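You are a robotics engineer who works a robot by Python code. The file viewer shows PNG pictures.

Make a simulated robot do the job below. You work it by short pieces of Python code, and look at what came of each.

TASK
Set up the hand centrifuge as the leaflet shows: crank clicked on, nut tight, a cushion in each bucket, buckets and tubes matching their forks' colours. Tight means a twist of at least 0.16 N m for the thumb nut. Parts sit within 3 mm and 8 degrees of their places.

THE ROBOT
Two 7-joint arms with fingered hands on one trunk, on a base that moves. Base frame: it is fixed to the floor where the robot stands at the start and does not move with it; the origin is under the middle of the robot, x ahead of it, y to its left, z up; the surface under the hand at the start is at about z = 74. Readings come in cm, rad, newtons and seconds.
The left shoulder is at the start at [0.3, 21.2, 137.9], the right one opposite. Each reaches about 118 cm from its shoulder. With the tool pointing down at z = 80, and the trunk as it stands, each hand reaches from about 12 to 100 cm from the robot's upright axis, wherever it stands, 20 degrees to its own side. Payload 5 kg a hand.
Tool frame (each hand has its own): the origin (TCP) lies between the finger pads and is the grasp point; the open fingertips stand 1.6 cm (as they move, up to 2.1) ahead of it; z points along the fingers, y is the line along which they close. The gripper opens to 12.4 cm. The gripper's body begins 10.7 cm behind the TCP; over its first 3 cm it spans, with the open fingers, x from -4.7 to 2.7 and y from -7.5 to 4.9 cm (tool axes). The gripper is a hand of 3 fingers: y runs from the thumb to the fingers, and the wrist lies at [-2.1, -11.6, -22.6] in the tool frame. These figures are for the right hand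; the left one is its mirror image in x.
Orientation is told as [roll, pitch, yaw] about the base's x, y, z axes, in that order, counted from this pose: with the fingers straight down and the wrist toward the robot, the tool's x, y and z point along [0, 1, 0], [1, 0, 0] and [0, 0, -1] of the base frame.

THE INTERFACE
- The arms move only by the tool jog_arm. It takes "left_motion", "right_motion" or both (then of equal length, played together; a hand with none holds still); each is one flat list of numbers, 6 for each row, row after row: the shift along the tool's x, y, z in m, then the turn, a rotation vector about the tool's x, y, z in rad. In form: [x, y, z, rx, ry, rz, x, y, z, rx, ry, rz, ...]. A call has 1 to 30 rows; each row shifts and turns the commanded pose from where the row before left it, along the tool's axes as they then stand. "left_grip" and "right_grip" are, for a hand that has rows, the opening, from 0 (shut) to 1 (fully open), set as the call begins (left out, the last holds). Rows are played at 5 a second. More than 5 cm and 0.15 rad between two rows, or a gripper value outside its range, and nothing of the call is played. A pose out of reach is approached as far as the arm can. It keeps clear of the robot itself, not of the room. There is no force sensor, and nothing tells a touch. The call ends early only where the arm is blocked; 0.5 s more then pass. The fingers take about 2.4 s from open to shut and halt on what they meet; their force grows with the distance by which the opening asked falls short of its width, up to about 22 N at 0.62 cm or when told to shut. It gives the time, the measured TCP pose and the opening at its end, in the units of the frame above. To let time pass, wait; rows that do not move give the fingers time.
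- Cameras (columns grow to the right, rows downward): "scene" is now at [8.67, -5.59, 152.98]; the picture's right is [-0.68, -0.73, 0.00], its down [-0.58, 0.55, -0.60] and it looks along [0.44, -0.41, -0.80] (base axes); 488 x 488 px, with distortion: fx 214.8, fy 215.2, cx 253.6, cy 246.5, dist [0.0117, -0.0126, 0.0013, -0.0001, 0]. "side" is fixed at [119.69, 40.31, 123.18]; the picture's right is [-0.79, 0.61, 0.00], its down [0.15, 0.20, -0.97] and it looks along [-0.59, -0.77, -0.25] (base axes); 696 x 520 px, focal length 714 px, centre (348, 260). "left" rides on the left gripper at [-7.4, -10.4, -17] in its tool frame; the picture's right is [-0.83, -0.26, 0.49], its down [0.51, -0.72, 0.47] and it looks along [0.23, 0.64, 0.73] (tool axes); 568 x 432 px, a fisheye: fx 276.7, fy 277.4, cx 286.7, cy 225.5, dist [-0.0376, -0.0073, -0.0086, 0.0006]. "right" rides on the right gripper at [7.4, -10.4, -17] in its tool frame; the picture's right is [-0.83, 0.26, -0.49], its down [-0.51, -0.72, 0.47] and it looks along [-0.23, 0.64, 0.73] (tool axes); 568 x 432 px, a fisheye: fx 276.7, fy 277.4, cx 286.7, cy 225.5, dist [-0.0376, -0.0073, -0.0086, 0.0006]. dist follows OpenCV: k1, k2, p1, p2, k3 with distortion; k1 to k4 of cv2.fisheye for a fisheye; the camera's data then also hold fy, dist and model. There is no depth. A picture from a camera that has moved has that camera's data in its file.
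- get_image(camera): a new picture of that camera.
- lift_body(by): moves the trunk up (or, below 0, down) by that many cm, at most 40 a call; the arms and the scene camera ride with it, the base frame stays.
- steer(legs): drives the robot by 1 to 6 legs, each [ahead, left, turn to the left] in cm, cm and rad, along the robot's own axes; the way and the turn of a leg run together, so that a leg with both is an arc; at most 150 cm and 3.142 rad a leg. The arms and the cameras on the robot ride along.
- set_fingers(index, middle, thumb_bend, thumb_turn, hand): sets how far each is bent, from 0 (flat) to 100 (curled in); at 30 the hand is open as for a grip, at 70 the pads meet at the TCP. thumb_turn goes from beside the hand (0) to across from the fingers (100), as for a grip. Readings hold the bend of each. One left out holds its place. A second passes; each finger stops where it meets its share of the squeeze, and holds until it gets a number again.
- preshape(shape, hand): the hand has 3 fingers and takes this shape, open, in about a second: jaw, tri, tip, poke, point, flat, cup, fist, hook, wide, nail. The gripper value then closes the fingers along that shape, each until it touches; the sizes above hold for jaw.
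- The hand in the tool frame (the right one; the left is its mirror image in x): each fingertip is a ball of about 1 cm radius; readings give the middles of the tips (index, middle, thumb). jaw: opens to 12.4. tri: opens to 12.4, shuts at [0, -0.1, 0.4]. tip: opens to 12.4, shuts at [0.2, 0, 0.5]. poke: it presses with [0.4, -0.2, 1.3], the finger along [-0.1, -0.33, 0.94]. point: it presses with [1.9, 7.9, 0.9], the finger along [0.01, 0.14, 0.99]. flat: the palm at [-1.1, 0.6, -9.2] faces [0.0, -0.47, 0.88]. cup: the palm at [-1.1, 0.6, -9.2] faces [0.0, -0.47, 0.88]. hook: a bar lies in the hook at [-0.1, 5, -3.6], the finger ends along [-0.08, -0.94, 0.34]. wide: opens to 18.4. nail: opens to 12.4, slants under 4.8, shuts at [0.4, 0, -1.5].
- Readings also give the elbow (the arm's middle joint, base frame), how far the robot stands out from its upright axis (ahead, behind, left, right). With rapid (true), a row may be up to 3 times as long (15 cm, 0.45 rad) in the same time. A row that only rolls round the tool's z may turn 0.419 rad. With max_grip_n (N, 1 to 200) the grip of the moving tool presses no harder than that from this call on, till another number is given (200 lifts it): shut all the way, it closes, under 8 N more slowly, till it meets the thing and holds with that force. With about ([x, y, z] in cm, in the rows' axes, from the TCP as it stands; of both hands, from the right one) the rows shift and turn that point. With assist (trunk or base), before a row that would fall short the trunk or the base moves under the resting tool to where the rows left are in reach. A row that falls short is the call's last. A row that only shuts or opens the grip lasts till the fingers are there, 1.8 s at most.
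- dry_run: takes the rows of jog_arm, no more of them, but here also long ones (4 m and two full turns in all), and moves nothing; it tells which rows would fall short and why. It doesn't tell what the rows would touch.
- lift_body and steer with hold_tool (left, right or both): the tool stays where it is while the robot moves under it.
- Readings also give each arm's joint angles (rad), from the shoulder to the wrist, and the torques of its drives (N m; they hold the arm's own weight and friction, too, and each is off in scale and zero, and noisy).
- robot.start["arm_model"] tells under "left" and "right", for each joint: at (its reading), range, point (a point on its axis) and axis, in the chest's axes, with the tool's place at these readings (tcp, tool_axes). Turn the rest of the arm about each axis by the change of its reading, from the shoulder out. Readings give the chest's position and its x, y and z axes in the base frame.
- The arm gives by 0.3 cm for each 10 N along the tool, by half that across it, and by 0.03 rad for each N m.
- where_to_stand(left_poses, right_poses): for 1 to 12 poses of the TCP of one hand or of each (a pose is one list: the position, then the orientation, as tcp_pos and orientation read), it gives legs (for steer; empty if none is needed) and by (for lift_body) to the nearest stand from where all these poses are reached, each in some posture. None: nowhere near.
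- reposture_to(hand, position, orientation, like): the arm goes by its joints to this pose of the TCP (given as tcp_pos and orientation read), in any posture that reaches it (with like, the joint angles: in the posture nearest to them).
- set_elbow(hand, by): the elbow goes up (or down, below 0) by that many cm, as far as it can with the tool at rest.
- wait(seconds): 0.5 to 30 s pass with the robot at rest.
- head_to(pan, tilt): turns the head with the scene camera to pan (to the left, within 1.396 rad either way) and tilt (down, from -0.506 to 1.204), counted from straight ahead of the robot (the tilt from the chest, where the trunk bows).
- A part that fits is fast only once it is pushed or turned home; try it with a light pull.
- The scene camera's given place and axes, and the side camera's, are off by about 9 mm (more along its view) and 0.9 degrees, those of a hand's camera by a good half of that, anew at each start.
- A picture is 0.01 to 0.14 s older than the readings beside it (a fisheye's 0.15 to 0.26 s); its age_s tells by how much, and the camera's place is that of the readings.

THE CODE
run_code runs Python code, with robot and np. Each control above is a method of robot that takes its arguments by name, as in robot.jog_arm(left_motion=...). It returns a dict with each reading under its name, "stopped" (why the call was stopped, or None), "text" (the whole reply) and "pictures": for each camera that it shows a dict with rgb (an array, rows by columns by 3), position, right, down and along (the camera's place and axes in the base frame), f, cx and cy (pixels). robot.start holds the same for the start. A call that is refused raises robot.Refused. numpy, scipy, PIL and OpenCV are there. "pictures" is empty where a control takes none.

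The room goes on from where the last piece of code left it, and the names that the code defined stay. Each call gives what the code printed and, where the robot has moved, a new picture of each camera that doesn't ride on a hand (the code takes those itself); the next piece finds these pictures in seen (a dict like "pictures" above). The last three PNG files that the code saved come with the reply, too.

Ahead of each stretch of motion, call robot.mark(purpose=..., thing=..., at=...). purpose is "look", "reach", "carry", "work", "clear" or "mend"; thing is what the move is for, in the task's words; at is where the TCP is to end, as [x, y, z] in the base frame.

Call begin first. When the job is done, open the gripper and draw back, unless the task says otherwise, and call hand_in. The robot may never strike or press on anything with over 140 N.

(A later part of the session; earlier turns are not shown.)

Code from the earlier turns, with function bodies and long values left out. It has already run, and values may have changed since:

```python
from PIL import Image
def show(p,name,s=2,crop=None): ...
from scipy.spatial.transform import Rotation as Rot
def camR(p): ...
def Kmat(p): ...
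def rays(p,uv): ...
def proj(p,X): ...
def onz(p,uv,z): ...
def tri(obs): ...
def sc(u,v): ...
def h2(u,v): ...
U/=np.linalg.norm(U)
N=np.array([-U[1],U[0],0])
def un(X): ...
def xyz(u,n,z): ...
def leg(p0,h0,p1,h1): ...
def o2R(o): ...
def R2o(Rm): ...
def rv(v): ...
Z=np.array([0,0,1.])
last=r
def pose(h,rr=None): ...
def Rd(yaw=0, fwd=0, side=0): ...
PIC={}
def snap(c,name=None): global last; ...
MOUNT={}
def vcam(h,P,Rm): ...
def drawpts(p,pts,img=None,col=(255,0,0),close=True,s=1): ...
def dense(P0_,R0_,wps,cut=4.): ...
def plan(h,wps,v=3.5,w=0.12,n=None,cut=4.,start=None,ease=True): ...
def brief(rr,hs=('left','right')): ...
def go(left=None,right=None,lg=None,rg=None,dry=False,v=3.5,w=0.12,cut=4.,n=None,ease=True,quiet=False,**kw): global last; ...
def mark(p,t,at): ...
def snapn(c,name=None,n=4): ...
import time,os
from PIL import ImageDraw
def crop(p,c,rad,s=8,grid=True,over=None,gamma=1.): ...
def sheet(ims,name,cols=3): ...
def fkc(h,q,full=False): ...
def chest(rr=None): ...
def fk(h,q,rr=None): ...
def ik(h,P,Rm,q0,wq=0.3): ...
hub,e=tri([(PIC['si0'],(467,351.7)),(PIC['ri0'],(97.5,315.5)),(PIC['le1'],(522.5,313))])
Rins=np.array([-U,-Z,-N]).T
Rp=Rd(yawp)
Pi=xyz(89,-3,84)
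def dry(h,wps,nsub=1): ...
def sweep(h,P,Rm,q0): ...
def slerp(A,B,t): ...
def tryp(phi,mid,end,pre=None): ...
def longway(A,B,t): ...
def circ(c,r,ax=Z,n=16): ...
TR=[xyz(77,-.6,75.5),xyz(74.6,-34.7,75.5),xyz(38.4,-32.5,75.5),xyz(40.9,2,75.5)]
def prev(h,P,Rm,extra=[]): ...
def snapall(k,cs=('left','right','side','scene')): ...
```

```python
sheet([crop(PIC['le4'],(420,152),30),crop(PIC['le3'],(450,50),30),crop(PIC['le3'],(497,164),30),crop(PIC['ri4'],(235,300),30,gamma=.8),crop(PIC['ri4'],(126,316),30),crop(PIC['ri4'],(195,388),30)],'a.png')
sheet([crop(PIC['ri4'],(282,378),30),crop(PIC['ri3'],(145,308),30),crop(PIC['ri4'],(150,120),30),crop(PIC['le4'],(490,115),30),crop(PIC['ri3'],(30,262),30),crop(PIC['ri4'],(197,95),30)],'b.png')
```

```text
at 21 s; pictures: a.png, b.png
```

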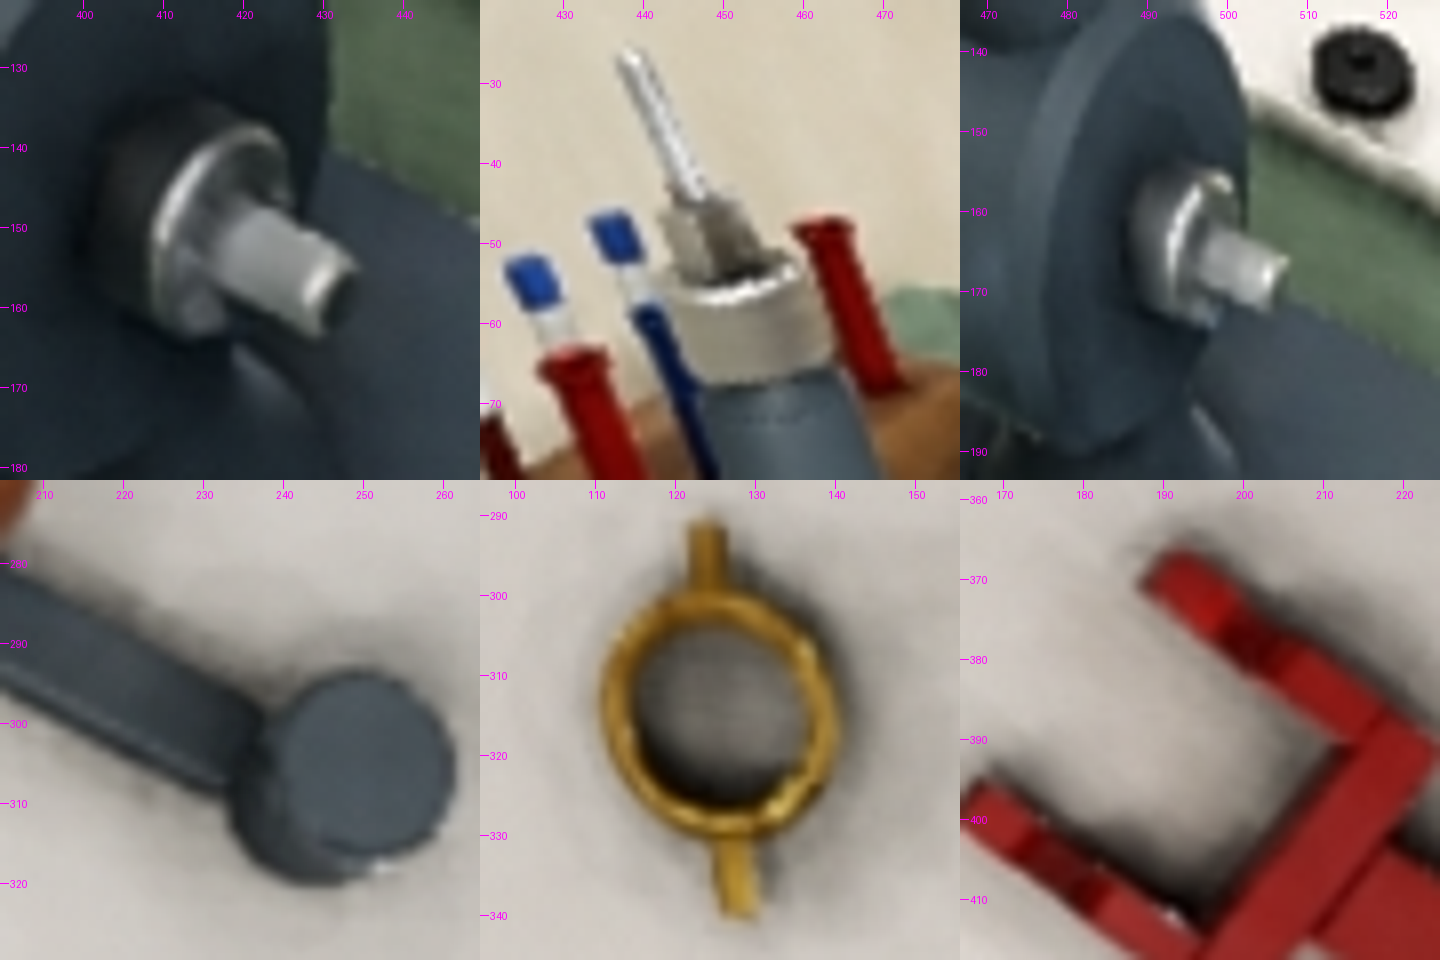

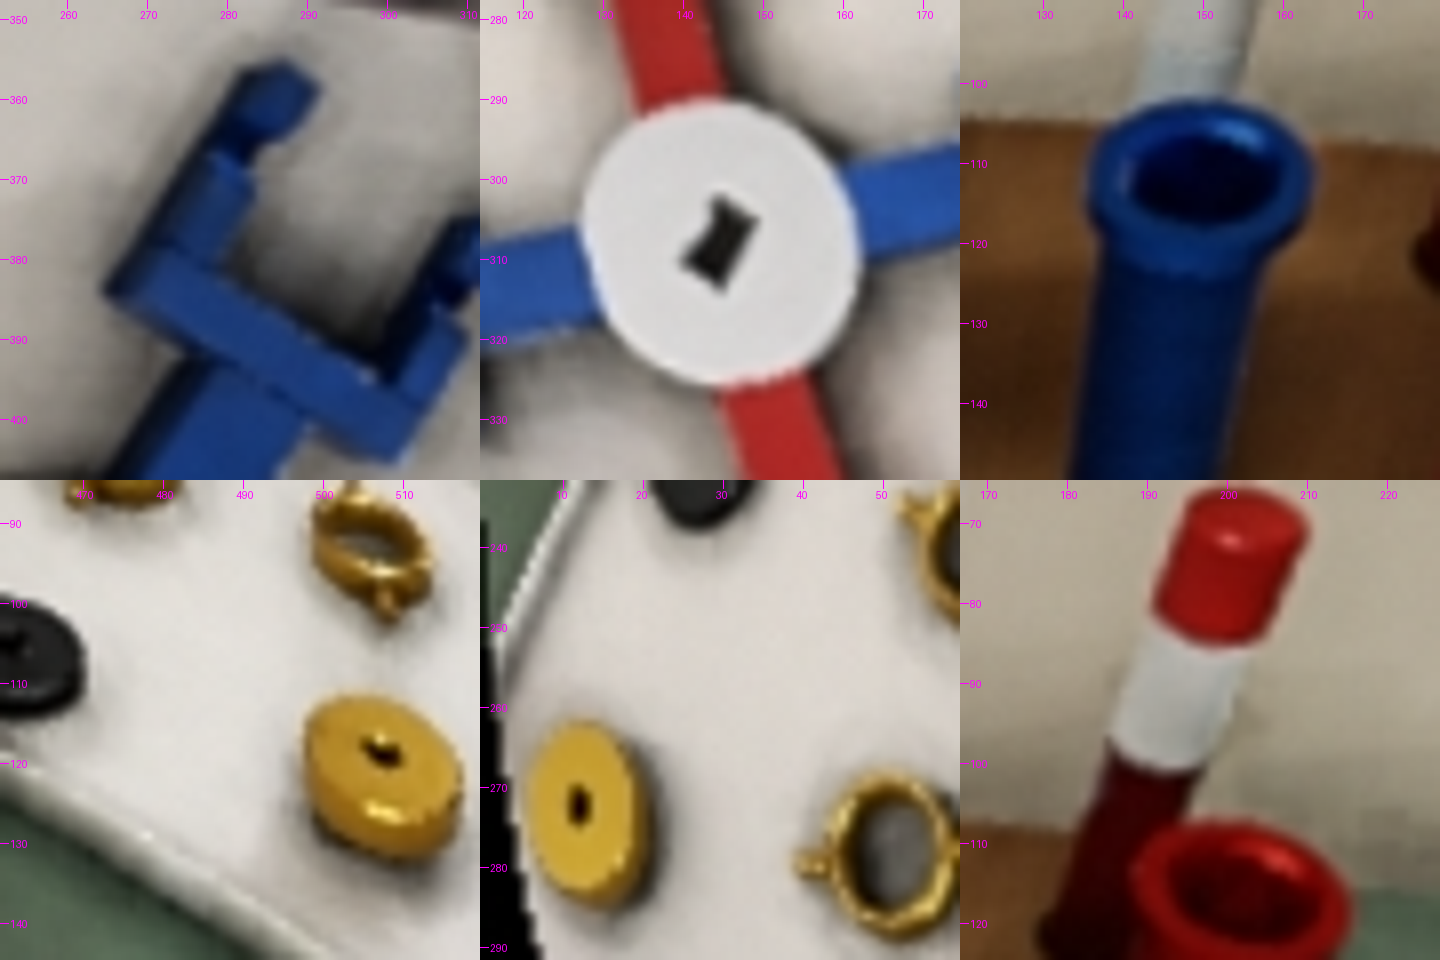

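```python
src='''
import numpy as np, cv2
from scipy.ndimage import map_coordinates, gaussian_filter
TT=np.array([U,N,Z])
EX,EY,EZ=np.eye(3)
def rod(v):
    return cv2.Rodrigues(np.array(v,float))[0]
PV={};PR={}
def par(n,v,s,keep=False):
    if keep and n in PV: return
    PV[n]=float(v);PR[n]=(float(v),s)
def pars(n,vs,ss):
    for i,(v,s) in enumerate(zip(vs,ss)): par(n+'.%d'%i,v,s)
class G:
    def __init__(s,d=None): s.d=d or {};s.used=set()
    def __call__(s,n): s.used.add(n);return PV[n]+s.d.get(n,0.)
    def v(s,n,k): return np.array([s(n+'.%d'%i) for i in range(k)])
def toolest(h,rr,p=None):
    P,Rm=pose(h,rr);Ps=[P];Rs=[Rm]
    a,b,_,_=fk(h,rr[h+'_joint angles'],rr);Ps.append(a);Rs.append(b)
    if p is not None:
        t,M=MOUNT[h];Rc=Rot.from_matrix(camR(p)).as_matrix()@M.T;Ps.append(p['position']-Rc@t);Rs.append(Rc)
    return TT@np.mean(Ps,0),TT@Rot.from_matrix(Rs).mean().as_matrix()
TOOL={}
def addtool(h,key,rr,p=None,sp=.06,sr=.002):
    TOOL[h[:2]+key]=toolest(h,rr,p);pars('T'+h[:2]+key,[0]*6,[sp]*3+[sr]*3)
def tool(g,k):
    P,Rm=TOOL[k];d=g.v('T'+k,6);return P+d[:3],rod(d[3:])@Rm
def cam(g,k):
    p=PIC[k];c=p['cam'];q={x:p[x] for x in('f','cx','cy','fy','dist','model') if x in p}
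    if c in('left','right'):
        P,Rm=tool(g,k);t,M=MOUNT[c];d=g.v('M'+c,6);q['position']=P+Rm@(t+d[:3]);C=Rm@M@rod(d[3:])
    else:
        d=g.v('M'+c,6);q['position']=TT@p['position']+d[:3];C=TT@Rot.from_matrix(camR(p)).as_matrix()@rod(d[3:])
    s=1+g('F'+c);q['f']=q['f']*s
    if 'fy' in q: q['fy']=q['fy']*s
    q['right'],q['down'],q['along']=C.T;return q
def basis(ax):
    a=np.cross(ax,[.3,.5,.81]) if abs(ax[2])<.9 else np.cross(ax,[0,1.,0]);a/=np.linalg.norm(a);return a,np.cross(ax,a)
def cyl(p0,p1,r0,r1=None,rin=0,e='bts',n=28): return dict(t='c',p0=np.array(p0,float),p1=np.array(p1,float),r0=r0,r1=r0 if r1 is None else r1,rin=rin,e=e,n=n)
def box(c,h,R=np.eye(3),e='tbv',n=6): return dict(t='b',c=np.array(c,float),h=np.array(h,float),R=R,e=e,n=n)
def edges(prims,C):
    Ps=[];Ts=[]
    for s in prims:
        if not s['e']: continue
        if s['t']=='c':
            ax=s['p1']-s['p0'];Ln=np.linalg.norm(ax);ax=ax/Ln;a,b=basis(ax);t=np.arange(s['n'])*2*np.pi/s['n']
            rad=np.outer(np.cos(t),a)+np.outer(np.sin(t),b);tg=np.outer(-np.sin(t),a)+np.outer(np.cos(t),b)
            for f,c,r in(('b',s['p0'],s['r0']),('t',s['p1'],s['r1']),('i',s['p1'],s['rin']),('j',s['p0'],s['rin'])):
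                if f in s['e']: Ps.append(c+r*rad);Ts.append(tg)
            if 's' in s['e']:
                v=C-s['p0'];h=v@ax;w=v-h*ax;d=np.linalg.norm(w);w=w/d;w2=np.cross(ax,w)
                cs=np.clip((s['r0']+(s['r1']-s['r0'])*h/Ln)/d,-1,1);sn=np.sqrt(1-cs*cs);m=max(3,s['n']//4);tt=(np.arange(m)+.5)/m
                for sg in(1,-1):
                    o=cs*w+sg*sn*w2;A=s['p0']+s['r0']*o;B=s['p1']+s['r1']*o
                    Ps.append(A+np.outer(tt,B-A));Ts.append(np.tile((B-A)/np.linalg.norm(B-A),(m,1)))
        else:
            m=s['n'];tt=((np.arange(m)+.5)/m*2-1)*.9
            for i in range(3):
                j,k=[x for x in range(3) if x!=i]
                for a in(1,-1):
                    for b in(1,-1):
                        f='v' if i==2 else('t' if b>0 else 'b')
                        if f not in s['e']: continue
                        q=np.zeros((m,3));q[:,i]=tt;q[:,j]=a;q[:,k]=b
                        Ps.append(s['c']+(q*s['h'])@s['R'].T);Ts.append(np.tile(s['R'][:,i],(m,1)))
    return np.vstack(Ps),np.vstack(Ts)
def inside(prims,X,m=.012):
    o=np.zeros(X.shape[:-1],bool)
    for s in prims:
        if s['t']=='c':
            ax=s['p1']-s['p0'];Ln=np.linalg.norm(ax);ax=ax/Ln;v=X-s['p0'];h=v@ax;r=np.sqrt(np.maximum((v*v).sum(-1)-h*h,0))
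            o|=(h>m)&(h<Ln-m)&(r<s['r0']+(s['r1']-s['r0'])*h/Ln-m)&((r>s['rin']+m)|(s['rin']==0))
        else: o|=(np.abs((X-s['c'])@s['R'])<s['h']-m).all(-1)
    return o
STEPS=np.r_[0,np.arange(.04,1,.06),np.arange(1,4,.12),np.arange(4,14,.3)]
OBJ={}
def addobj(name,shape,pos,rot=(0,0,0),sp=(1,1,1),sr=(0,0,0),held=None,R=None,zref=None):
    OBJ[name]=dict(shape=shape,held=held,R=np.eye(3) if R is None else R,zref=zref);pars(name,list(pos)+list(rot),list(sp)+list(sr))
def opose(g,name,k=None):
    o=OBJ[name];d=g.v(name,6);P=d[:3].copy();Rm=rod([d[3],d[4],0])@rod([0,0,d[5]])@o['R']
    if o['zref']: P[2]+=g(o['zref'])
    if o['held'] and k is not None:
        a,b=tool(g,o['held'][:2]+k[2:]);return a+b@P,b@Rm
    return P,Rm
def sample(g,k,name):
    c=cam(g,k);P,Rm=opose(g,name,k);pr=OBJ[name]['shape'](g);C=Rm.T@(c['position']-P);X,T=edges(pr,C)
    return c,P,Rm,pr,C,X,T
def uvof(g,k,name,idx):
    c,P,Rm,pr,C,X,T=sample(g,k,name);return proj(c,X[idx]@Rm.T+P)
def handmask(k):
    return PIC[k].get('mask')
def visible(k,name,occ=()):
    g=G();c,P,Rm,pr,C,X,T=sample(g,k,name);d=C-X;d/=np.linalg.norm(d,axis=1)[:,None]
    Q=X[:,None]+d[:,None]*STEPS[None,:,None];vis=~inside(pr,Q).any(1)
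    for o in occ:
        if o==name: continue
        P2,R2=opose(g,o,k);vis&=~inside(OBJ[o]['shape'](g),(Q@Rm.T+P-P2)@R2).any(1)
    uv=proj(c,X@Rm.T+P);t=proj(c,(X+.01*T)@Rm.T+P)-uv;t/=np.linalg.norm(t,axis=1)[:,None]+1e-12
    H,W=PIC[k]['rgb'].shape[:2];vis&=(uv[:,0]>3)&(uv[:,0]<W-4)&(uv[:,1]>3)&(uv[:,1]<H-4)
    if c.get('model')=='fisheye': vis&=np.hypot(uv[:,0]-c['cx'],uv[:,1]-c['cy'])<277
    m=handmask(k)
    if m is not None:
        i=np.where(vis)[0];vis[i]=~m[np.round(uv[i,1]).astype(int),np.round(uv[i,0]).astype(int)]
    i=np.where(vis)[0];return i,uv[i],np.c_[-t[i,1],t[i,0]]
def grads(k):
    p=PIC[k]
    if 'gr' not in p:
        a=(p['rgb']/255.)**p.get('gam',1.)*255;from scipy.ndimage import spline_filter
        p['gr']=[spline_filter(gaussian_filter(a[...,c],.5)) for c in range(3)]
    return p['gr']
def prof(k,uv,nm,s):
    Q=uv[:,None]+nm[:,None]*s[None,:,None];f=lambda Q:np.stack([map_coordinates(a,[Q[...,1],Q[...,0]],order=3,prefilter=False,mode='nearest') for a in grads(k)],-1)
    return np.linalg.norm(f(Q+.4*nm[:,None])-f(Q-.4*nm[:,None]),axis=-1)/.8
BL={}
def measure(k,name,coarse=0,w=1.5,thr=10,occ=(),sig=.35,minn=8,shift=(0,0)):
    BL.pop((k,name),None);i,uv,nm=visible(k,name,occ)
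    if len(i)<minn: return None
    sh=np.array(shift,float)
    if coarse:
        s=np.arange(-coarse*1.5-1,coarse*1.5+1.01,.5);pr=np.sqrt(prof(k,uv+sh,nm,s));r=np.arange(-coarse,coarse+.01,.5);D=np.stack(np.meshgrid(r,r),-1).reshape(-1,2)
        j=np.clip(np.round((D@nm.T-s[0])/.5).astype(int),0,len(s)-1);scv=pr[np.arange(len(i))[None],j].mean(1);sh=sh+D[np.argmax(scv)]
    s=np.arange(-w-.2,w+.21,.2);pr=prof(k,uv+sh,nm,s)
    lm=(pr[:,1:-1]>=pr[:,:-2])&(pr[:,1:-1]>pr[:,2:]);scv=np.where(lm,np.sqrt(pr[:,1:-1])*np.exp(-.5*(s[1:-1]/w)**2),0);j=scv.argmax(1)+1;a=np.arange(len(i))
    y0,y1,y2=pr[a,j-1],pr[a,j],pr[a,j+1];ok=(scv.max(1)>0)&(y1>thr);off=s[j]+.2*.5*(y0-y2)/(y0-2*y1+y2-1e-9)
    if ok.sum()<minn: return None
    wt=np.clip(y1/40,.3,1)/sig
    span=np.linalg.norm(uv[:,None]-uv[None],axis=-1);wt=wt/np.sqrt(np.maximum((span<2.5).sum(1),1))
    BL[(k,name)]=dict(i=i[ok],m=(uv+sh+nm*off[:,None])[ok],n=nm[ok],w=wt[ok],sh=sh);return sh
XR={}
def bres(g,key):
    b=BL[key];return ((uvof(g,key[0],key[1],b['i'])-b['m'])*b['n']).sum(1)
COV={}
def solve(keys=None,free=None,it=3,c=.6,xr=None,verbose=True):
    keys=list(BL) if keys is None else [k for k in keys if k in BL];xr=list(XR) if xr is None else xr
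    fs=[(lambda g,k=k:bres(g,k),BL[k]['w']) for k in keys]+[(XR[x],None) for x in xr]
    us=[]
    for f,w in fs: g=G();f(g);us.append(sorted(n for n in g.used if PR[n][1]>0 and(free is None or free(n))))
    names=sorted(set(sum(us,[])));ix={n:i for i,n in enumerate(names)}
    for t in range(it):
        s=np.array([PR[n][1] for n in names]);H=np.diag(1/s**2);b=np.array([PV[n]-PR[n][0] for n in names])/s**2;al=[]
        for (f,w),u in zip(fs,us):
            if not u: continue
            r=f(G());J=np.stack([(f(G({n:1e-4}))-r)/1e-4 for n in u],1)
            if w is None: W=np.ones(len(r))
            else:
                cc=c*(4 if t==0 else 1.5 if t==1 else 1);W=w**2/(1+(r/cc)**2);al.append(r)
            j=[ix[n] for n in u];H[np.ix_(j,j)]+=J.T@(J*W[:,None]);b[j]+=J.T@(W*r)
        d=-np.linalg.solve(H,b)
        for n,x in zip(names,d): PV[n]+=x
    Cv=np.linalg.inv(H)
    for n in names: COV[n]=np.sqrt(Cv[ix[n],ix[n]])
    if verbose and al: al=np.concatenate(al);print('n',len(al),'med',np.median(np.abs(al)).round(3),'rms',al.std().round(3))
def val(n,k=6): return G().v(n,k)
def sd(n,k=6): return np.array([COV.get(n+'.%d'%i,0) for i in range(k)])
def ov(k,names,c=None,rad=30,s=8,occ=(),gamma=.8,meas=False):
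    names=[names] if isinstance(names,str) else names;o=[]
    for n in names:
        i,uv,nm=visible(k,n,occ);o.append((uv,(0,255,0)))
        if meas and (k,n) in BL: o.append((BL[(k,n)]['m'],(255,0,255)))
    if c is None: c=(o[0][0].min(0)+o[0][0].max(0))/2 if len(o[0][0]) else (100,100)
    elif len(c)==3: c=proj(cam(G(),k),c)[0]
    im=crop(PIC[k],c,rad,s,over=o,gamma=gamma);ImageDraw.Draw(im).text((30,im.height-14),k+' '+names[0],fill=(255,255,0));return im
'''
open('lib.py','w').write(src);exec(src)
MOUNT={}
for h,sg in(('left',-1),('right',1)):
    ks=[k for k in PIC if k[:2]==h[:2]]
    M=Rot.from_matrix([PIC[k]['tR'].T@camR(PIC[k]) for k in ks]).mean().as_matrix();t=np.mean([PIC[k]['tR'].T@(PIC[k]['position']-PIC[k]['tp']) for k in ks],0);print(h,t,M.T.ravel())
    MOUNT[h]=(np.array([7.4*sg,-10.4,-17]),M)
    pars('M'+h,[0]*6,[.4]*3+[.008]*3);par('F'+h,0,.003)
    for k in ks: addtool(h,k[2:],PIC[k]['r'],PIC[k],*((.15,.003) if k[2:]=='0' else (.06,.002)))
pars('Mside',[0]*6,[1]*3+[.015]*3);par('Fside',0,.003)
pars('Mscene',[0]*6,[1]*3+[.015]*3);par('Fscene',0,.003)
c3=cam(G(),'ri3');f3=lambda x,y:((x-852+.5)/1.5-.5,(y+.5)/1.5-.5)
for nm,pts,z in[('cush',[(986,241),(991,336),(907,490),(1086,598)],75.6),('ring',[(969,273),(1050,304),(947,361),(930,418)],75.3),('wn',[(893,342),(871,409)],75.6),('rot',[(1070,461),(1049,371),(1160,441),(1103,558),(982,482)],76),('buck',[(1076,134),(1110,149),(1149,167),(1187,188)],85.3),('tube',[(1108,103),(1140,118),(1175,133),(1211,152)],87.5)]:
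    print(nm,onz(c3,[f3(*q) for q in pts],z))
f4=lambda x,y:((x-852+.5)/1.5-.5,(y-648+.5)/1.5-.5);g4=lambda x,y:((x+.5)/1.5-.5,(y-648+.5)/1.5-.5);g3=lambda x,y:((x+.5)/1.5-.5,(y+.5)/1.5-.5)
C={k:cam(G(),k) for k in PIC if k[:2]!='sc'}
print('tube',tri([(C['ri3'],f3(1211,152)),(C['ri4'],(202,69.5)),(C['le1'],h2(911,400))]))
print('buck',tri([(C['ri3'],f3(1187,188)),(C['ri4'],(202,116)),(C['le1'],h2(947,467))]))
print('shaft',tri([(C['le3'],(506,169)),(C['le4'],(431.5,158.5)),(C['le0'],(508,229))]))
print('stud',tri([(C['le3'],(438.5,26)),(C['ri0'],h2(491,205)),(C['le0'],h2(1103,299))]))
for a,b,c_,d in[((667,308),(520,942),(1086,525),None),((790,394),(682,1084),(948,570),None),((838,309),(776,956),(922,457),None)]:
    print('bolt',tri([(C['le3'],g3(*a)),(C['le4'],g4(*b))]))
```

```text
left [ -7.414 -10.351 -16.98 ] [-0.83  -0.262  0.492  0.507 -0.722  0.472  0.231  0.641  0.732]
right [  7.345 -10.412 -17.054] [-0.83   0.262 -0.493 -0.508 -0.721  0.472 -0.232  0.641  0.731]
cush [[ 68.589 -29.171  75.6  ]
 [ 61.542 -19.166  75.6  ]
 [ 64.145  -1.23   75.6  ]
 [ 45.267   0.656  75.6  ]]
ring [[ 68.113 -24.669  75.3  ]
 [ 57.393 -25.461  75.3  ]
 [ 64.96  -14.761  75.3  ]
 [ 64.156  -8.839  75.3  ]]
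wn [[ 72.375 -13.329  75.6  ]
 [ 71.596  -5.897  75.6  ]]
rot [[ 49.429 -10.987  76.   ]
 [ 54.231 -18.274  76.   ]
 [ 41.907 -15.874  76.   ]
 [ 44.502  -3.527  76.   ]
 [ 56.641  -5.812  76.   ]]
buck [[ 63.733 -40.435  85.3  ]
 [ 58.953 -40.167  85.3  ]
 [ 53.831 -39.908  85.3  ]
 [ 48.902 -39.253  85.3  ]]
tube [[ 62.755 -45.618  87.5  ]
 [ 58.009 -45.091  87.5  ]
 [ 53.306 -45.062  87.5  ]
 [ 48.428 -44.538  87.5  ]]
tube (array([ 48.315, -46.476,  86.232]), [array([0.5, 0.6]), array([-2.2, -1.1]), array([ 0.9, -0.1])])
buck (array([ 48.755, -40.42 ,  84.437]), [array([1. , 0.3]), array([-3.3, -0.8]), array([1.1, 0.2])])
shaft (array([89.29 , -6.548, 83.524]), [array([3.4, 2.2]), array([1.1, 1.5]), array([ 2.9, -2.2])])
stud (array([ 89.611, -11.057, 101.14 ]), [array([3.3, 2.6]), array([ 0.3, -0.5]), array([ 1.2, -1.8])])
bolt (array([ 94.508, -16.235,  75.977]), [array([0.8, 1. ]), array([-1.2, -1.3])])
bolt (array([94.332,  0.243, 76.198]), [array([0.2, 0.1]), array([-0.4, -0.2])])
bolt (array([83.765,  0.314, 77.128]), [array([0., 0.]), array([-0.1, -0. ])])
at 21 s; pictures: none, as the robot has not moved
```

```python
def dims(**k):
    for n,v in k.items(): par(n,*(v if isinstance(v,tuple) else (v,.2)))
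dims(zt=(74.4,1),cr=.65,ch=1.4,rro=1.3,rri=.95,rh=.8,rpl=2.1,rpr=(.2,.05),rpz=.4,nr=1.5,nh=1.2,nri=(.25,.05),wr=1.4,wh=.6,
     hr=1.0,hh=1.9,cl=6.,caz=.7,cat=(.25,.1),caw=.6,khh=5.2,
     Rr=2.1,Rh=1.1,Rhx=.65,Rhy=.42,Raw=.65,Rb0=5.2,Rb1=5.9,Rpi=1.55,Rpo=2.05,Rn=7.4,Rnw=(.4,.1),Re=8.8,Rnd=.5,Rah=1.0,
     bfr=1.1,br=.9,bri=.72,bfh=.4,tcr=.7,tch=1.4,tr=.6)
def s_cush(g): return [cyl([0,0,0],[0,0,g('ch')],g('cr'),n=20)]
def s_ring(g):
    z=g('rpz');return [cyl([0,0,0],[0,0,g('rh')],g('rro'),rin=g('rri'),e='btsi',n=32)]+[cyl([s*g('rro'),0,z],[s*g('rpl'),0,z],g('rpr'),e='st',n=8) for s in(1,-1)]
def s_nut(g): return [cyl([0,0,0],[0,0,g('nh')],g('nr'),n=32),cyl([0,0,0],[0,0,g('nh')+.001],g('nri'),e='t',n=8)]
def s_wash(g): return [cyl([0,0,0],[0,0,g('wh')],g('wr'),n=32)]
def s_crank(g):
    L=g('cl');return [cyl([0,0,0],[0,0,g('hh')],g('hr'),n=32),box([L/2+.3,0,g('caz')],[L/2+.3,g('caw'),g('cat')],e='tb',n=10),cyl([L,0,g('caz')+g('cat')],[L,0,g('khh')-1.6],.55,.8,e=''),cyl([L,0,g('khh')-1.6],[L,0,g('khh')],.8,.6,e='')]
def s_rotor(g):
    H=g('Rh');A=g('Rah');o=[cyl([0,0,0],[0,0,H],g('Rr'),n=40),box([0,0,H/2+.001],[g('Rhx'),g('Rhy'),H/2],rod([0,0,g('Rha')]),e='t',n=4)]
    for k in range(4):
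        Q=rod([0,0,k*np.pi/2]);B=lambda x0,x1,y0,y1,z1,e='tbv',n=4:box(Q@[(x0+x1)/2,(y0+y1)/2,z1/2],[(x1-x0)/2,abs(y1-y0)/2,z1/2],Q,e,n)
        o+=[B(1.8,g('Rb0')+.05,-g('Raw'),g('Raw'),A,'tb'),B(g('Rb0'),g('Rb1'),-g('Rpo'),g('Rpo'),A,'tb')]
        for s in(1,-1): o+=[B(g('Rb1')-.05,g('Rn')-g('Rnw'),s*g('Rpi'),s*g('Rpo'),A,'t',2),B(g('Rb1')-.1,g('Re'),s*g('Rpi'),s*g('Rpo'),g('Rnd'),'b',3),B(g('Rn')+g('Rnw'),g('Re'),s*g('Rpi'),s*g('Rpo'),A,'tv',2)]
    return o
par('Rha',np.pi/4,0)
def s_buck(g): return [cyl([0,0,-g('bfh')],[0,0,0],g('bfr'),rin=g('bri'),e='btsi'),cyl([0,0,-6],[0,0,-g('bfh')],g('br'),e='s',n=32)]
def s_tube(g): return [cyl([0,0,-g('tch')],[0,0,0],g('tcr'),n=20),cyl([0,0,-6],[0,0,-g('tch')],g('tr'),e='s',n=24)]
dims(Gr=(3.9,.3),Gf=(2.,.4),Gr2=(3.4,.3),Gw=(1.5,.4),Br=1.1,By=(3.1,.4),Sr=(.5,.1),Sy=(4.6,.4),Kr=1.2,K0=(13,.5),K1=(14.4,.5),Qx=.6,Qy=.4,Q1=(15.4,.5),Tr=(.25,.05),T1=(17.7,.5),Cr0=1.45,Cr1=1.3,
     bx=(5.5,.5),by0=(-4.8,.5),by1=(11.7,.5),bz=(-7.7,.5),bor=(.6,.1))
def s_stand(g):
    o=[cyl([0,-g('Gw'),0],[0,g('Gw'),0],g('Gr'),e='ts',n=48),cyl([0,g('Gw'),0],[0,g('Gf'),0],g('Gr'),g('Gr2'),e='t',n=40),cyl([0,g('Gf'),0],[0,g('By'),0],g('Br'),e='t',n=32),cyl([0,g('By'),0],[0,g('Sy'),0],g('Sr'),e='ts',n=20),
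       cyl([0,0,4],[0,0,g('K0')-.5],g('Cr0'),g('Cr1'),e='s',n=48),cyl([0,0,-8],[0,0,-3.5],2.4,1.5,e='')]
    for s in(1,-1):
        for y in(g('by0'),g('by1')): o.append(cyl([s*g('bx'),y,g('bz')-.35],[s*g('bx'),y,g('bz')],g('bor'),e='t',n=16))
    return o+s_spin(g)
def s_spin(g): return [cyl([0,0,g('K0')],[0,0,g('K1')],g('Kr'),n=28),box([0,0,(g('K1')+g('Q1'))/2],[g('Qx'),g('Qy'),(g('Q1')-g('K1'))/2],rod([0,0,g('Qa')]),e='tv',n=3),cyl([0,0,g('Q1')],[0,0,g('T1')],g('Tr'),e='ts',n=20)]
par('Qa',0,.1)
FL=dict(sp=(1,1,0),zref='zt')
for i,q in enumerate([(68.6,-29.2),(61.5,-19.2),(64.1,-1.2),(45.3,.66)]): addobj('cush%d'%i,s_cush,[*q,0],**FL)
def ang(c,a,b,z): d=np.diff(onz(c,[a,b],z),axis=0)[0];return np.arctan2(d[1],d[0])
an=[ang(C['ri3'],f3(953,273),f3(986,273),75),ang(C['ri4'],(124,291),(128,340),75),ang(C['ri3'],f3(935,348),f3(961,375),75),ang(C['ri3'],f3(912,419),f3(950,418),75)]
for i,q in enumerate([(68.1,-24.7),(57.4,-25.5),(65,-14.8),(64.2,-8.8)]): addobj('ring%d'%i,s_ring,[*q,0],(0,0,an[i]),sr=(0,0,.3),**FL)
addobj('wash',s_wash,[72.4,-13.3,0],**FL);addobj('nut',s_nut,[71.6,-5.9,0],**FL)
addobj('rotor',s_rotor,[49.4,-11,0],(0,0,np.arctan2(-18.274+3.527,54.231-44.502)),sr=(0,0,.2),**FL)
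addobj('crank',s_crank,[45.3,-24.1,0],(0,0,np.radians(-41.5)),sr=(0,0,.2),**FL)
par('zb',84.6,1);par('ztb',86.4,1)
for i,q in enumerate([(63.9,-41.3),(59,-41),(53.8,-40.7),(48.8,-40.4)]): addobj('buck%d'%i,s_buck,[*q,0],sp=(1,1,0),zref='zb')
for i,q in enumerate([(63.2,-47.3),(58.3,-47),(53.3,-46.7),(48.3,-46.4)]): addobj('tube%d'%i,s_tube,[*q,0],sp=(1,1,0),zref='ztb')
addobj('stand',s_stand,[89.4,-11.2,83.5],sr=(0,0,.1))
TRAY=[n for n in OBJ if n[:4] in('cush','ring','wash','nut','roto','cran')];RACK=[n for n in OBJ if n[:4] in('buck','tube')]
VIEW={'ri0':TRAY+RACK+['stand'],'ri1':TRAY,'ri3':TRAY+RACK,'ri4':TRAY+RACK,'le0':['stand','nut','wash','cush2'],'le1':RACK+['crank','cush0','cush1','ring0','ring1','ring2'],'le3':['stand','nut','wash','crank','ring2','ring3','ring1','cush1'],'le4':['stand','nut','wash','crank','cush0','cush1','cush2','ring0','ring1','ring2','ring3'],'si0':TRAY+RACK+['stand']}
for k,ns in VIEW.items(): print(k,[(n,s_ if s_ is None else s_.tolist()) for n in ns for s_ in[measure(k,n,coarse=7,occ=RACK if n in RACK else())]])
```

```text
ri0 [('cush0', [1.5, 0.0]), ('cush1', [2.0, 0.5]), ('cush2', [1.5, 0.0]), ('cush3', [1.0, 0.0]), ('ring0', [1.5, 1.0]), ('ring1', [1.0, 1.0]), ('ring2', [3.0, 0.5]), ('ring3', [1.5, 0.5]), ('wash', [2.5, 0.5]), ('nut', [0.5, 0.0]), ('rotor', [1.5, 1.5]), ('crank', [3.0, 0.0]), ('buck0', [3.5, 0.5]), ('buck1', [0.0, -1.0]), ('buck2', [0.0, -0.5]), ('buck3', [1.5, -0.5]), ('tube0', [3.0, 0.5]), ('tube1', [2.0, 0.5]), ('tube2', [1.5, -0.5]), ('tube3', [-1.0, -1.5]), ('stand', [-1.0, 2.0])]
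ri1 [('cush0', [-1.0, 0.5]), ('cush1', [-0.5, 0.0]), ('cush2', [-1.0, 0.5]), ('cush3', [-0.5, 0.5]), ('ring0', [-0.5, 0.5]), ('ring1', [0.0, 0.0]), ('ring2', [0.0, 1.5]), ('ring3', [-1.0, -0.5]), ('wash', [-0.5, 0.0]), ('nut', [0.0, 1.0]), ('rotor', [-0.5, 0.5]), ('crank', [-2.0, 0.5])]
ri3 [('cush0', [-1.0, -0.5]), ('cush1', [-1.5, -1.5]), ('cush2', [-2.0, -0.5]), ('cush3', [-1.0, -0.5]), ('ring0', [-1.0, -0.5]), ('ring1', [-1.0, 0.0]), ('ring2', [1.0, -1.5]), ('ring3', [-1.5, -2.5]), ('wash', [-1.5, -2.5]), ('nut', [2.5, 0.0]), ('rotor', [-0.5, 2.5]), ('crank', [-2.5, 2.0]), ('buck0', [-0.5, -2.0]), ('buck1', [1.0, -1.5]), ('buck2', [0.5, -2.0]), ('buck3', [1.5, -4.0]), ('tube0', [-1.0, -0.5]), ('tube1', [-1.0, 0.5]), ('tube2', [-1.0, 0.0]), ('tube3', [-1.0, 0.5])]
ri4 [('cush0', [-1.5, 1.0]), ('cush1', [2.0, 0.5]), ('cush2', None), ('cush3', None), ('ring0', [0.5, 0.5]), ('ring1', [2.0, 0.0]), ('ring2', [-1.0, 4.0]), ('ring3', None), ('wash', None), ('nut', None), ('rotor', [2.5, 1.0]), ('crank', [-5.0, 5.0]), ('buck0', [-1.0, -0.5]), ('buck1', [5.5, -1.5]), ('buck2', [4.0, 2.5]), ('buck3', [1.0, 0.5]), ('tube0', [2.5, 1.0]), ('tube1', [2.5, 2.5]), ('tube2', [1.0, 0.5]), ('tube3', [1.0, 2.0])]
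le0 [('stand', [-3.0, 2.0]), ('nut', [-2.0, -3.5]), ('wash', [-1.0, -6.5]), ('cush2', [-1.5, -6.5])]
le1 [('buck0', [-3.0, -1.0]), ('buck1', [-2.0, 0.0]), ('buck2', [-2.0, 2.0]), ('buck3', [-2.0, 1.5]), ('tube0', [-2.5, -1.0]), ('tube1', [-2.5, 0.0]), ('tube2', [-2.5, 1.0]), ('tube3', [-2.5, 1.5]), ('crank', [-2.0, 1.0]), ('cush0', [-0.5, -2.0]), ('cush1', [-2.0, -2.5]), ('ring0', [-1.5, -4.0]), ('ring1', [-2.0, -3.0]), ('ring2', [-1.0, -4.5])]
le3 [('stand', [-3.0, -2.5]), ('nut', [-4.0, -5.0]), ('wash', [-5.5, -2.5]), ('crank', [4.0, -2.0]), ('ring2', [-3.5, -3.5]), ('ring3', [5.0, -4.0]), ('ring1', [-1.0, 0.5]), ('cush1', [-3.0, 1.5])]
le4 [('stand', [0.0, -1.0]), ('nut', [-5.0, -3.5]), ('wash', [-6.5, 0.0]), ('crank', [-2.0, 0.0]), ('cush0', [-2.5, -0.5]), ('cush1', [-3.5, 0.0]), ('cush2', None), ('ring0', [-3.5, 0.0]), ('ring1', [-2.5, -0.5]), ('ring2', [-4.5, -1.5]), ('ring3', [-5.0, -1.0])]
si0 [('cush0', [3.0, -4.0]), ('cush1', [2.5, -4.0]), ('cush2', [1.0, -5.0]), ('cush3', [3.0, -4.5]), ('ring0', [3.0, -4.5]), ('ring1', [3.5, -4.0]), ('ring2', [2.5, -4.5]), ('ring3', [2.0, -4.5]), ('wash', [1.0, -4.5]), ('nut', [5.0, -6.0]), ('rotor', [2.0, -4.0]), ('crank', [4.0, -3.5]), ('buck0', [3.5, -3.5]), ('buck1', [4.5, -3.5]), ('buck2', [3.5, -2.5]), ('buck3', [4.0, -3.0]), ('tube0', [2.0, -1.0]), ('tube1', [4.0, -1.0]), ('tube2', [3.5, -1.0]), ('tube3', [3.5, -1.0]), ('stand', [7.0, -5.0])]
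at 21 s; pictures: none, as the robot has not moved
```

```python
def remeasure(views=None,coarse=0,w=1.5):
    for k in views or VIEW:
        for n in VIEW[k]: measure(k,n,coarse=coarse,w=w,occ=RACK if n in RACK else(['stand'] if k[:2]=='le' and n!='stand' else()))
t0=time.time()
solve();remeasure(coarse=3);solve();remeasure(coarse=2);solve();remeasure();solve();remeasure(w=1.2);solve()
print(time.time()-t0)
def report():
    print({n:round(PV[n],3) for n in PV if '.' not in n})
    for n in['Mleft','Mright','Mside']+list(OBJ): print(n,val(n),sd(n)[:3])
report()
for k in TOOL: print(k,val('T'+k))
sheet([ov('le4','stand',(440,190),110,3),ov('le3','stand',(480,140),130,3),ov('si0','stand',(225,365),130,3),ov('ri3',TRAY,(120,290),130,3),ov('ri4',TRAY,(180,340),130,3),ov('ri4',RACK,(130,120),110,3,occ=RACK)],'a.png')
```

```text
n 10649 med 0.489 rms 1.072
n 11559 med 0.336 rms 0.7
n 11701 med 0.306 rms 0.641
n 11754 med 0.283 rms 0.558
n 11471 med 0.255 rms 0.464
66.507821559906
{'Fleft': np.float64(-0.001), 'Fright': np.float64(-0.001), 'Fside': np.float64(0.001), 'Fscene': 0.0, 'zt': np.float64(74.895), 'cr': np.float64(0.766), 'ch': np.float64(1.393), 'rro': np.float64(1.39), 'rri': np.float64(1.17), 'rh': np.float64(0.775), 'rpl': np.float64(2.259), 'rpr': np.float64(0.219), 'rpz': np.float64(0.384), 'nr': np.float64(1.569), 'nh': np.float64(1.35), 'nri': np.float64(0.311), 'wr': np.float64(1.486), 'wh': np.float64(0.578), 'hr': np.float64(1.172), 'hh': np.float64(2.051), 'cl': np.float64(6.391), 'caz': np.float64(0.554), 'cat': np.float64(0.017), 'caw': np.float64(0.788), 'khh': np.float64(5.2), 'Rr': np.float64(2.406), 'Rh': np.float64(1.142), 'Rhx': np.float64(0.386), 'Rhy': np.float64(0.687), 'Raw': np.float64(0.779), 'Rb0': np.float64(5.242), 'Rb1': np.float64(6.088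), 'Rpi': np.float64(1.537), 'Rpo': np.float64(2.184), 'Rn': np.float64(7.609), 'Rnw': np.float64(0.345), 'Re': np.float64(9.004), 'Rnd': np.float64(0.5), 'Rah': np.float64(1.09), 'bfr': np.float64(1.338), 'br': np.float64(0.994), 'bri': np.float64(0.94), 'bfh': np.float64(0.393), 'tcr': np.float64(0.862), 'tch': np.float64(1.594), 'tr': np.float64(0.756), 'Rha': 0.785, 'Gr': np.float64(4.179), 'Gf': np.float64(2.013), 'Gr2': np.float64(3.684), 'Gw': np.float64(1.51), 'Br': np.float64(1.221), 'By': np.float64(3.239), 'Sr': np.float64(0.496), 'Sy': np.float64(4.865), 'Kr': np.float64(1.186), 'K0': np.float64(13.561), 'K1': np.float64(15.039), 'Qx': np.float64(0.652), 'Qy': np.float64(0.394), 'Q1': np.float64(16.028), 'Tr': np.float64(0.082), 'T1': np.float64(18.26), 'Cr0': np.float64(1.39), 'Cr1': np.float64(1.281), 'bx': np.float64(5.555), 'by0': np.float64(-4.838), 'by1': np.float64(12.218), 'bz': np.float64(-7.548), 'bor': np.float64(0.663), 'Qa': np.float64(-0.006), 'zb': np.float64(84.971), 'ztb': np.float64(86.383)}
Mleft [-0.025 -0.649 -0.622  0.     0.003  0.006] [0.096 0.089 0.206]
Mright [ 0.027 -0.036  0.285  0.003 -0.002  0.006] [0.075 0.076 0.207]
Mside [-0.077 -0.269 -0.28  -0.001 -0.004  0.002] [0.179 0.251 0.231]
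cush0 [ 68.604 -28.972   0.      0.      0.      0.   ] [0.062 0.062 0.   ]
cush1 [ 61.666 -19.077   0.      0.      0.      0.   ] [0.06  0.059 0.   ]
cush2 [64.404 -1.231  0.     0.     0.     0.   ] [0.067 0.065 0.   ]
cush3 [45.624  0.665  0.     0.     0.     0.   ] [0.069 0.068 0.   ]
ring0 [ 68.133 -24.581   0.      0.      0.     -2.807] [0.061 0.06  0.   ]
ring1 [ 57.489 -25.311   0.      0.      0.      1.402] [0.059 0.059 0.   ]
ring2 [ 65.084 -14.792   0.      0.      0.      3.084] [0.062 0.06  0.   ]
ring3 [64.322 -8.861  0.     0.     0.    -2.614] [0.063 0.061 0.   ]
wash [ 72.657 -13.514   0.      0.      0.      0.   ] [0.064 0.063 0.   ]
nut [71.413 -5.939  0.     0.     0.     0.   ] [0.065 0.063 0.   ]
rotor [ 49.656 -10.857   0.      0.      0.     -0.988] [0.061 0.06  0.   ]
crank [ 45.695 -23.582   0.      0.      0.     -0.709] [0.061 0.062 0.   ]
buck0 [ 63.909 -41.01    0.      0.      0.      0.   ] [0.064 0.063 0.   ]
buck1 [ 58.906 -40.54    0.      0.      0.      0.   ] [0.064 0.062 0.   ]
buck2 [ 53.926 -40.094   0.      0.      0.      0.   ] [0.064 0.063 0.   ]
buck3 [ 48.95  -39.663   0.      0.      0.      0.   ] [0.065 0.065 0.   ]
tube0 [ 63.301 -47.378   0.      0.      0.      0.   ] [0.069 0.069 0.   ]
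tube1 [ 58.328 -46.916   0.      0.      0.      0.   ] [0.068 0.068 0.   ]
tube2 [ 53.341 -46.478   0.      0.      0.      0.   ] [0.068 0.069 0.   ]
tube3 [ 48.352 -46.012   0.      0.      0.      0.   ] [0.069 0.071 0.   ]
stand [ 88.65  -11.438  82.945   0.      0.      0.006] [0.071 0.069 0.2  ]
le0 [-0.081 -0.075  0.108 -0.002 -0.001 -0.002]
le1 [-0.03  -0.048  0.004 -0.001  0.001  0.001]
le2 [0. 0. 0. 0. 0. 0.]
le3 [ 0.04   0.017 -0.055  0.001 -0.002  0.   ]
le4 [0.002 0.008 0.039 0.    0.001 0.   ]
ri0 [-0.052  0.116 -0.135  0.002  0.    -0.004]
ri1 [ 0.046 -0.044 -0.029 -0.    -0.001 -0.003]
ri3 [-0.06   0.025 -0.047  0.003  0.    -0.003]
ri4 [ 0.017  0.024  0.092 -0.002  0.002  0.007]
at 21 s; pictures: none, as the robot has not moved
```

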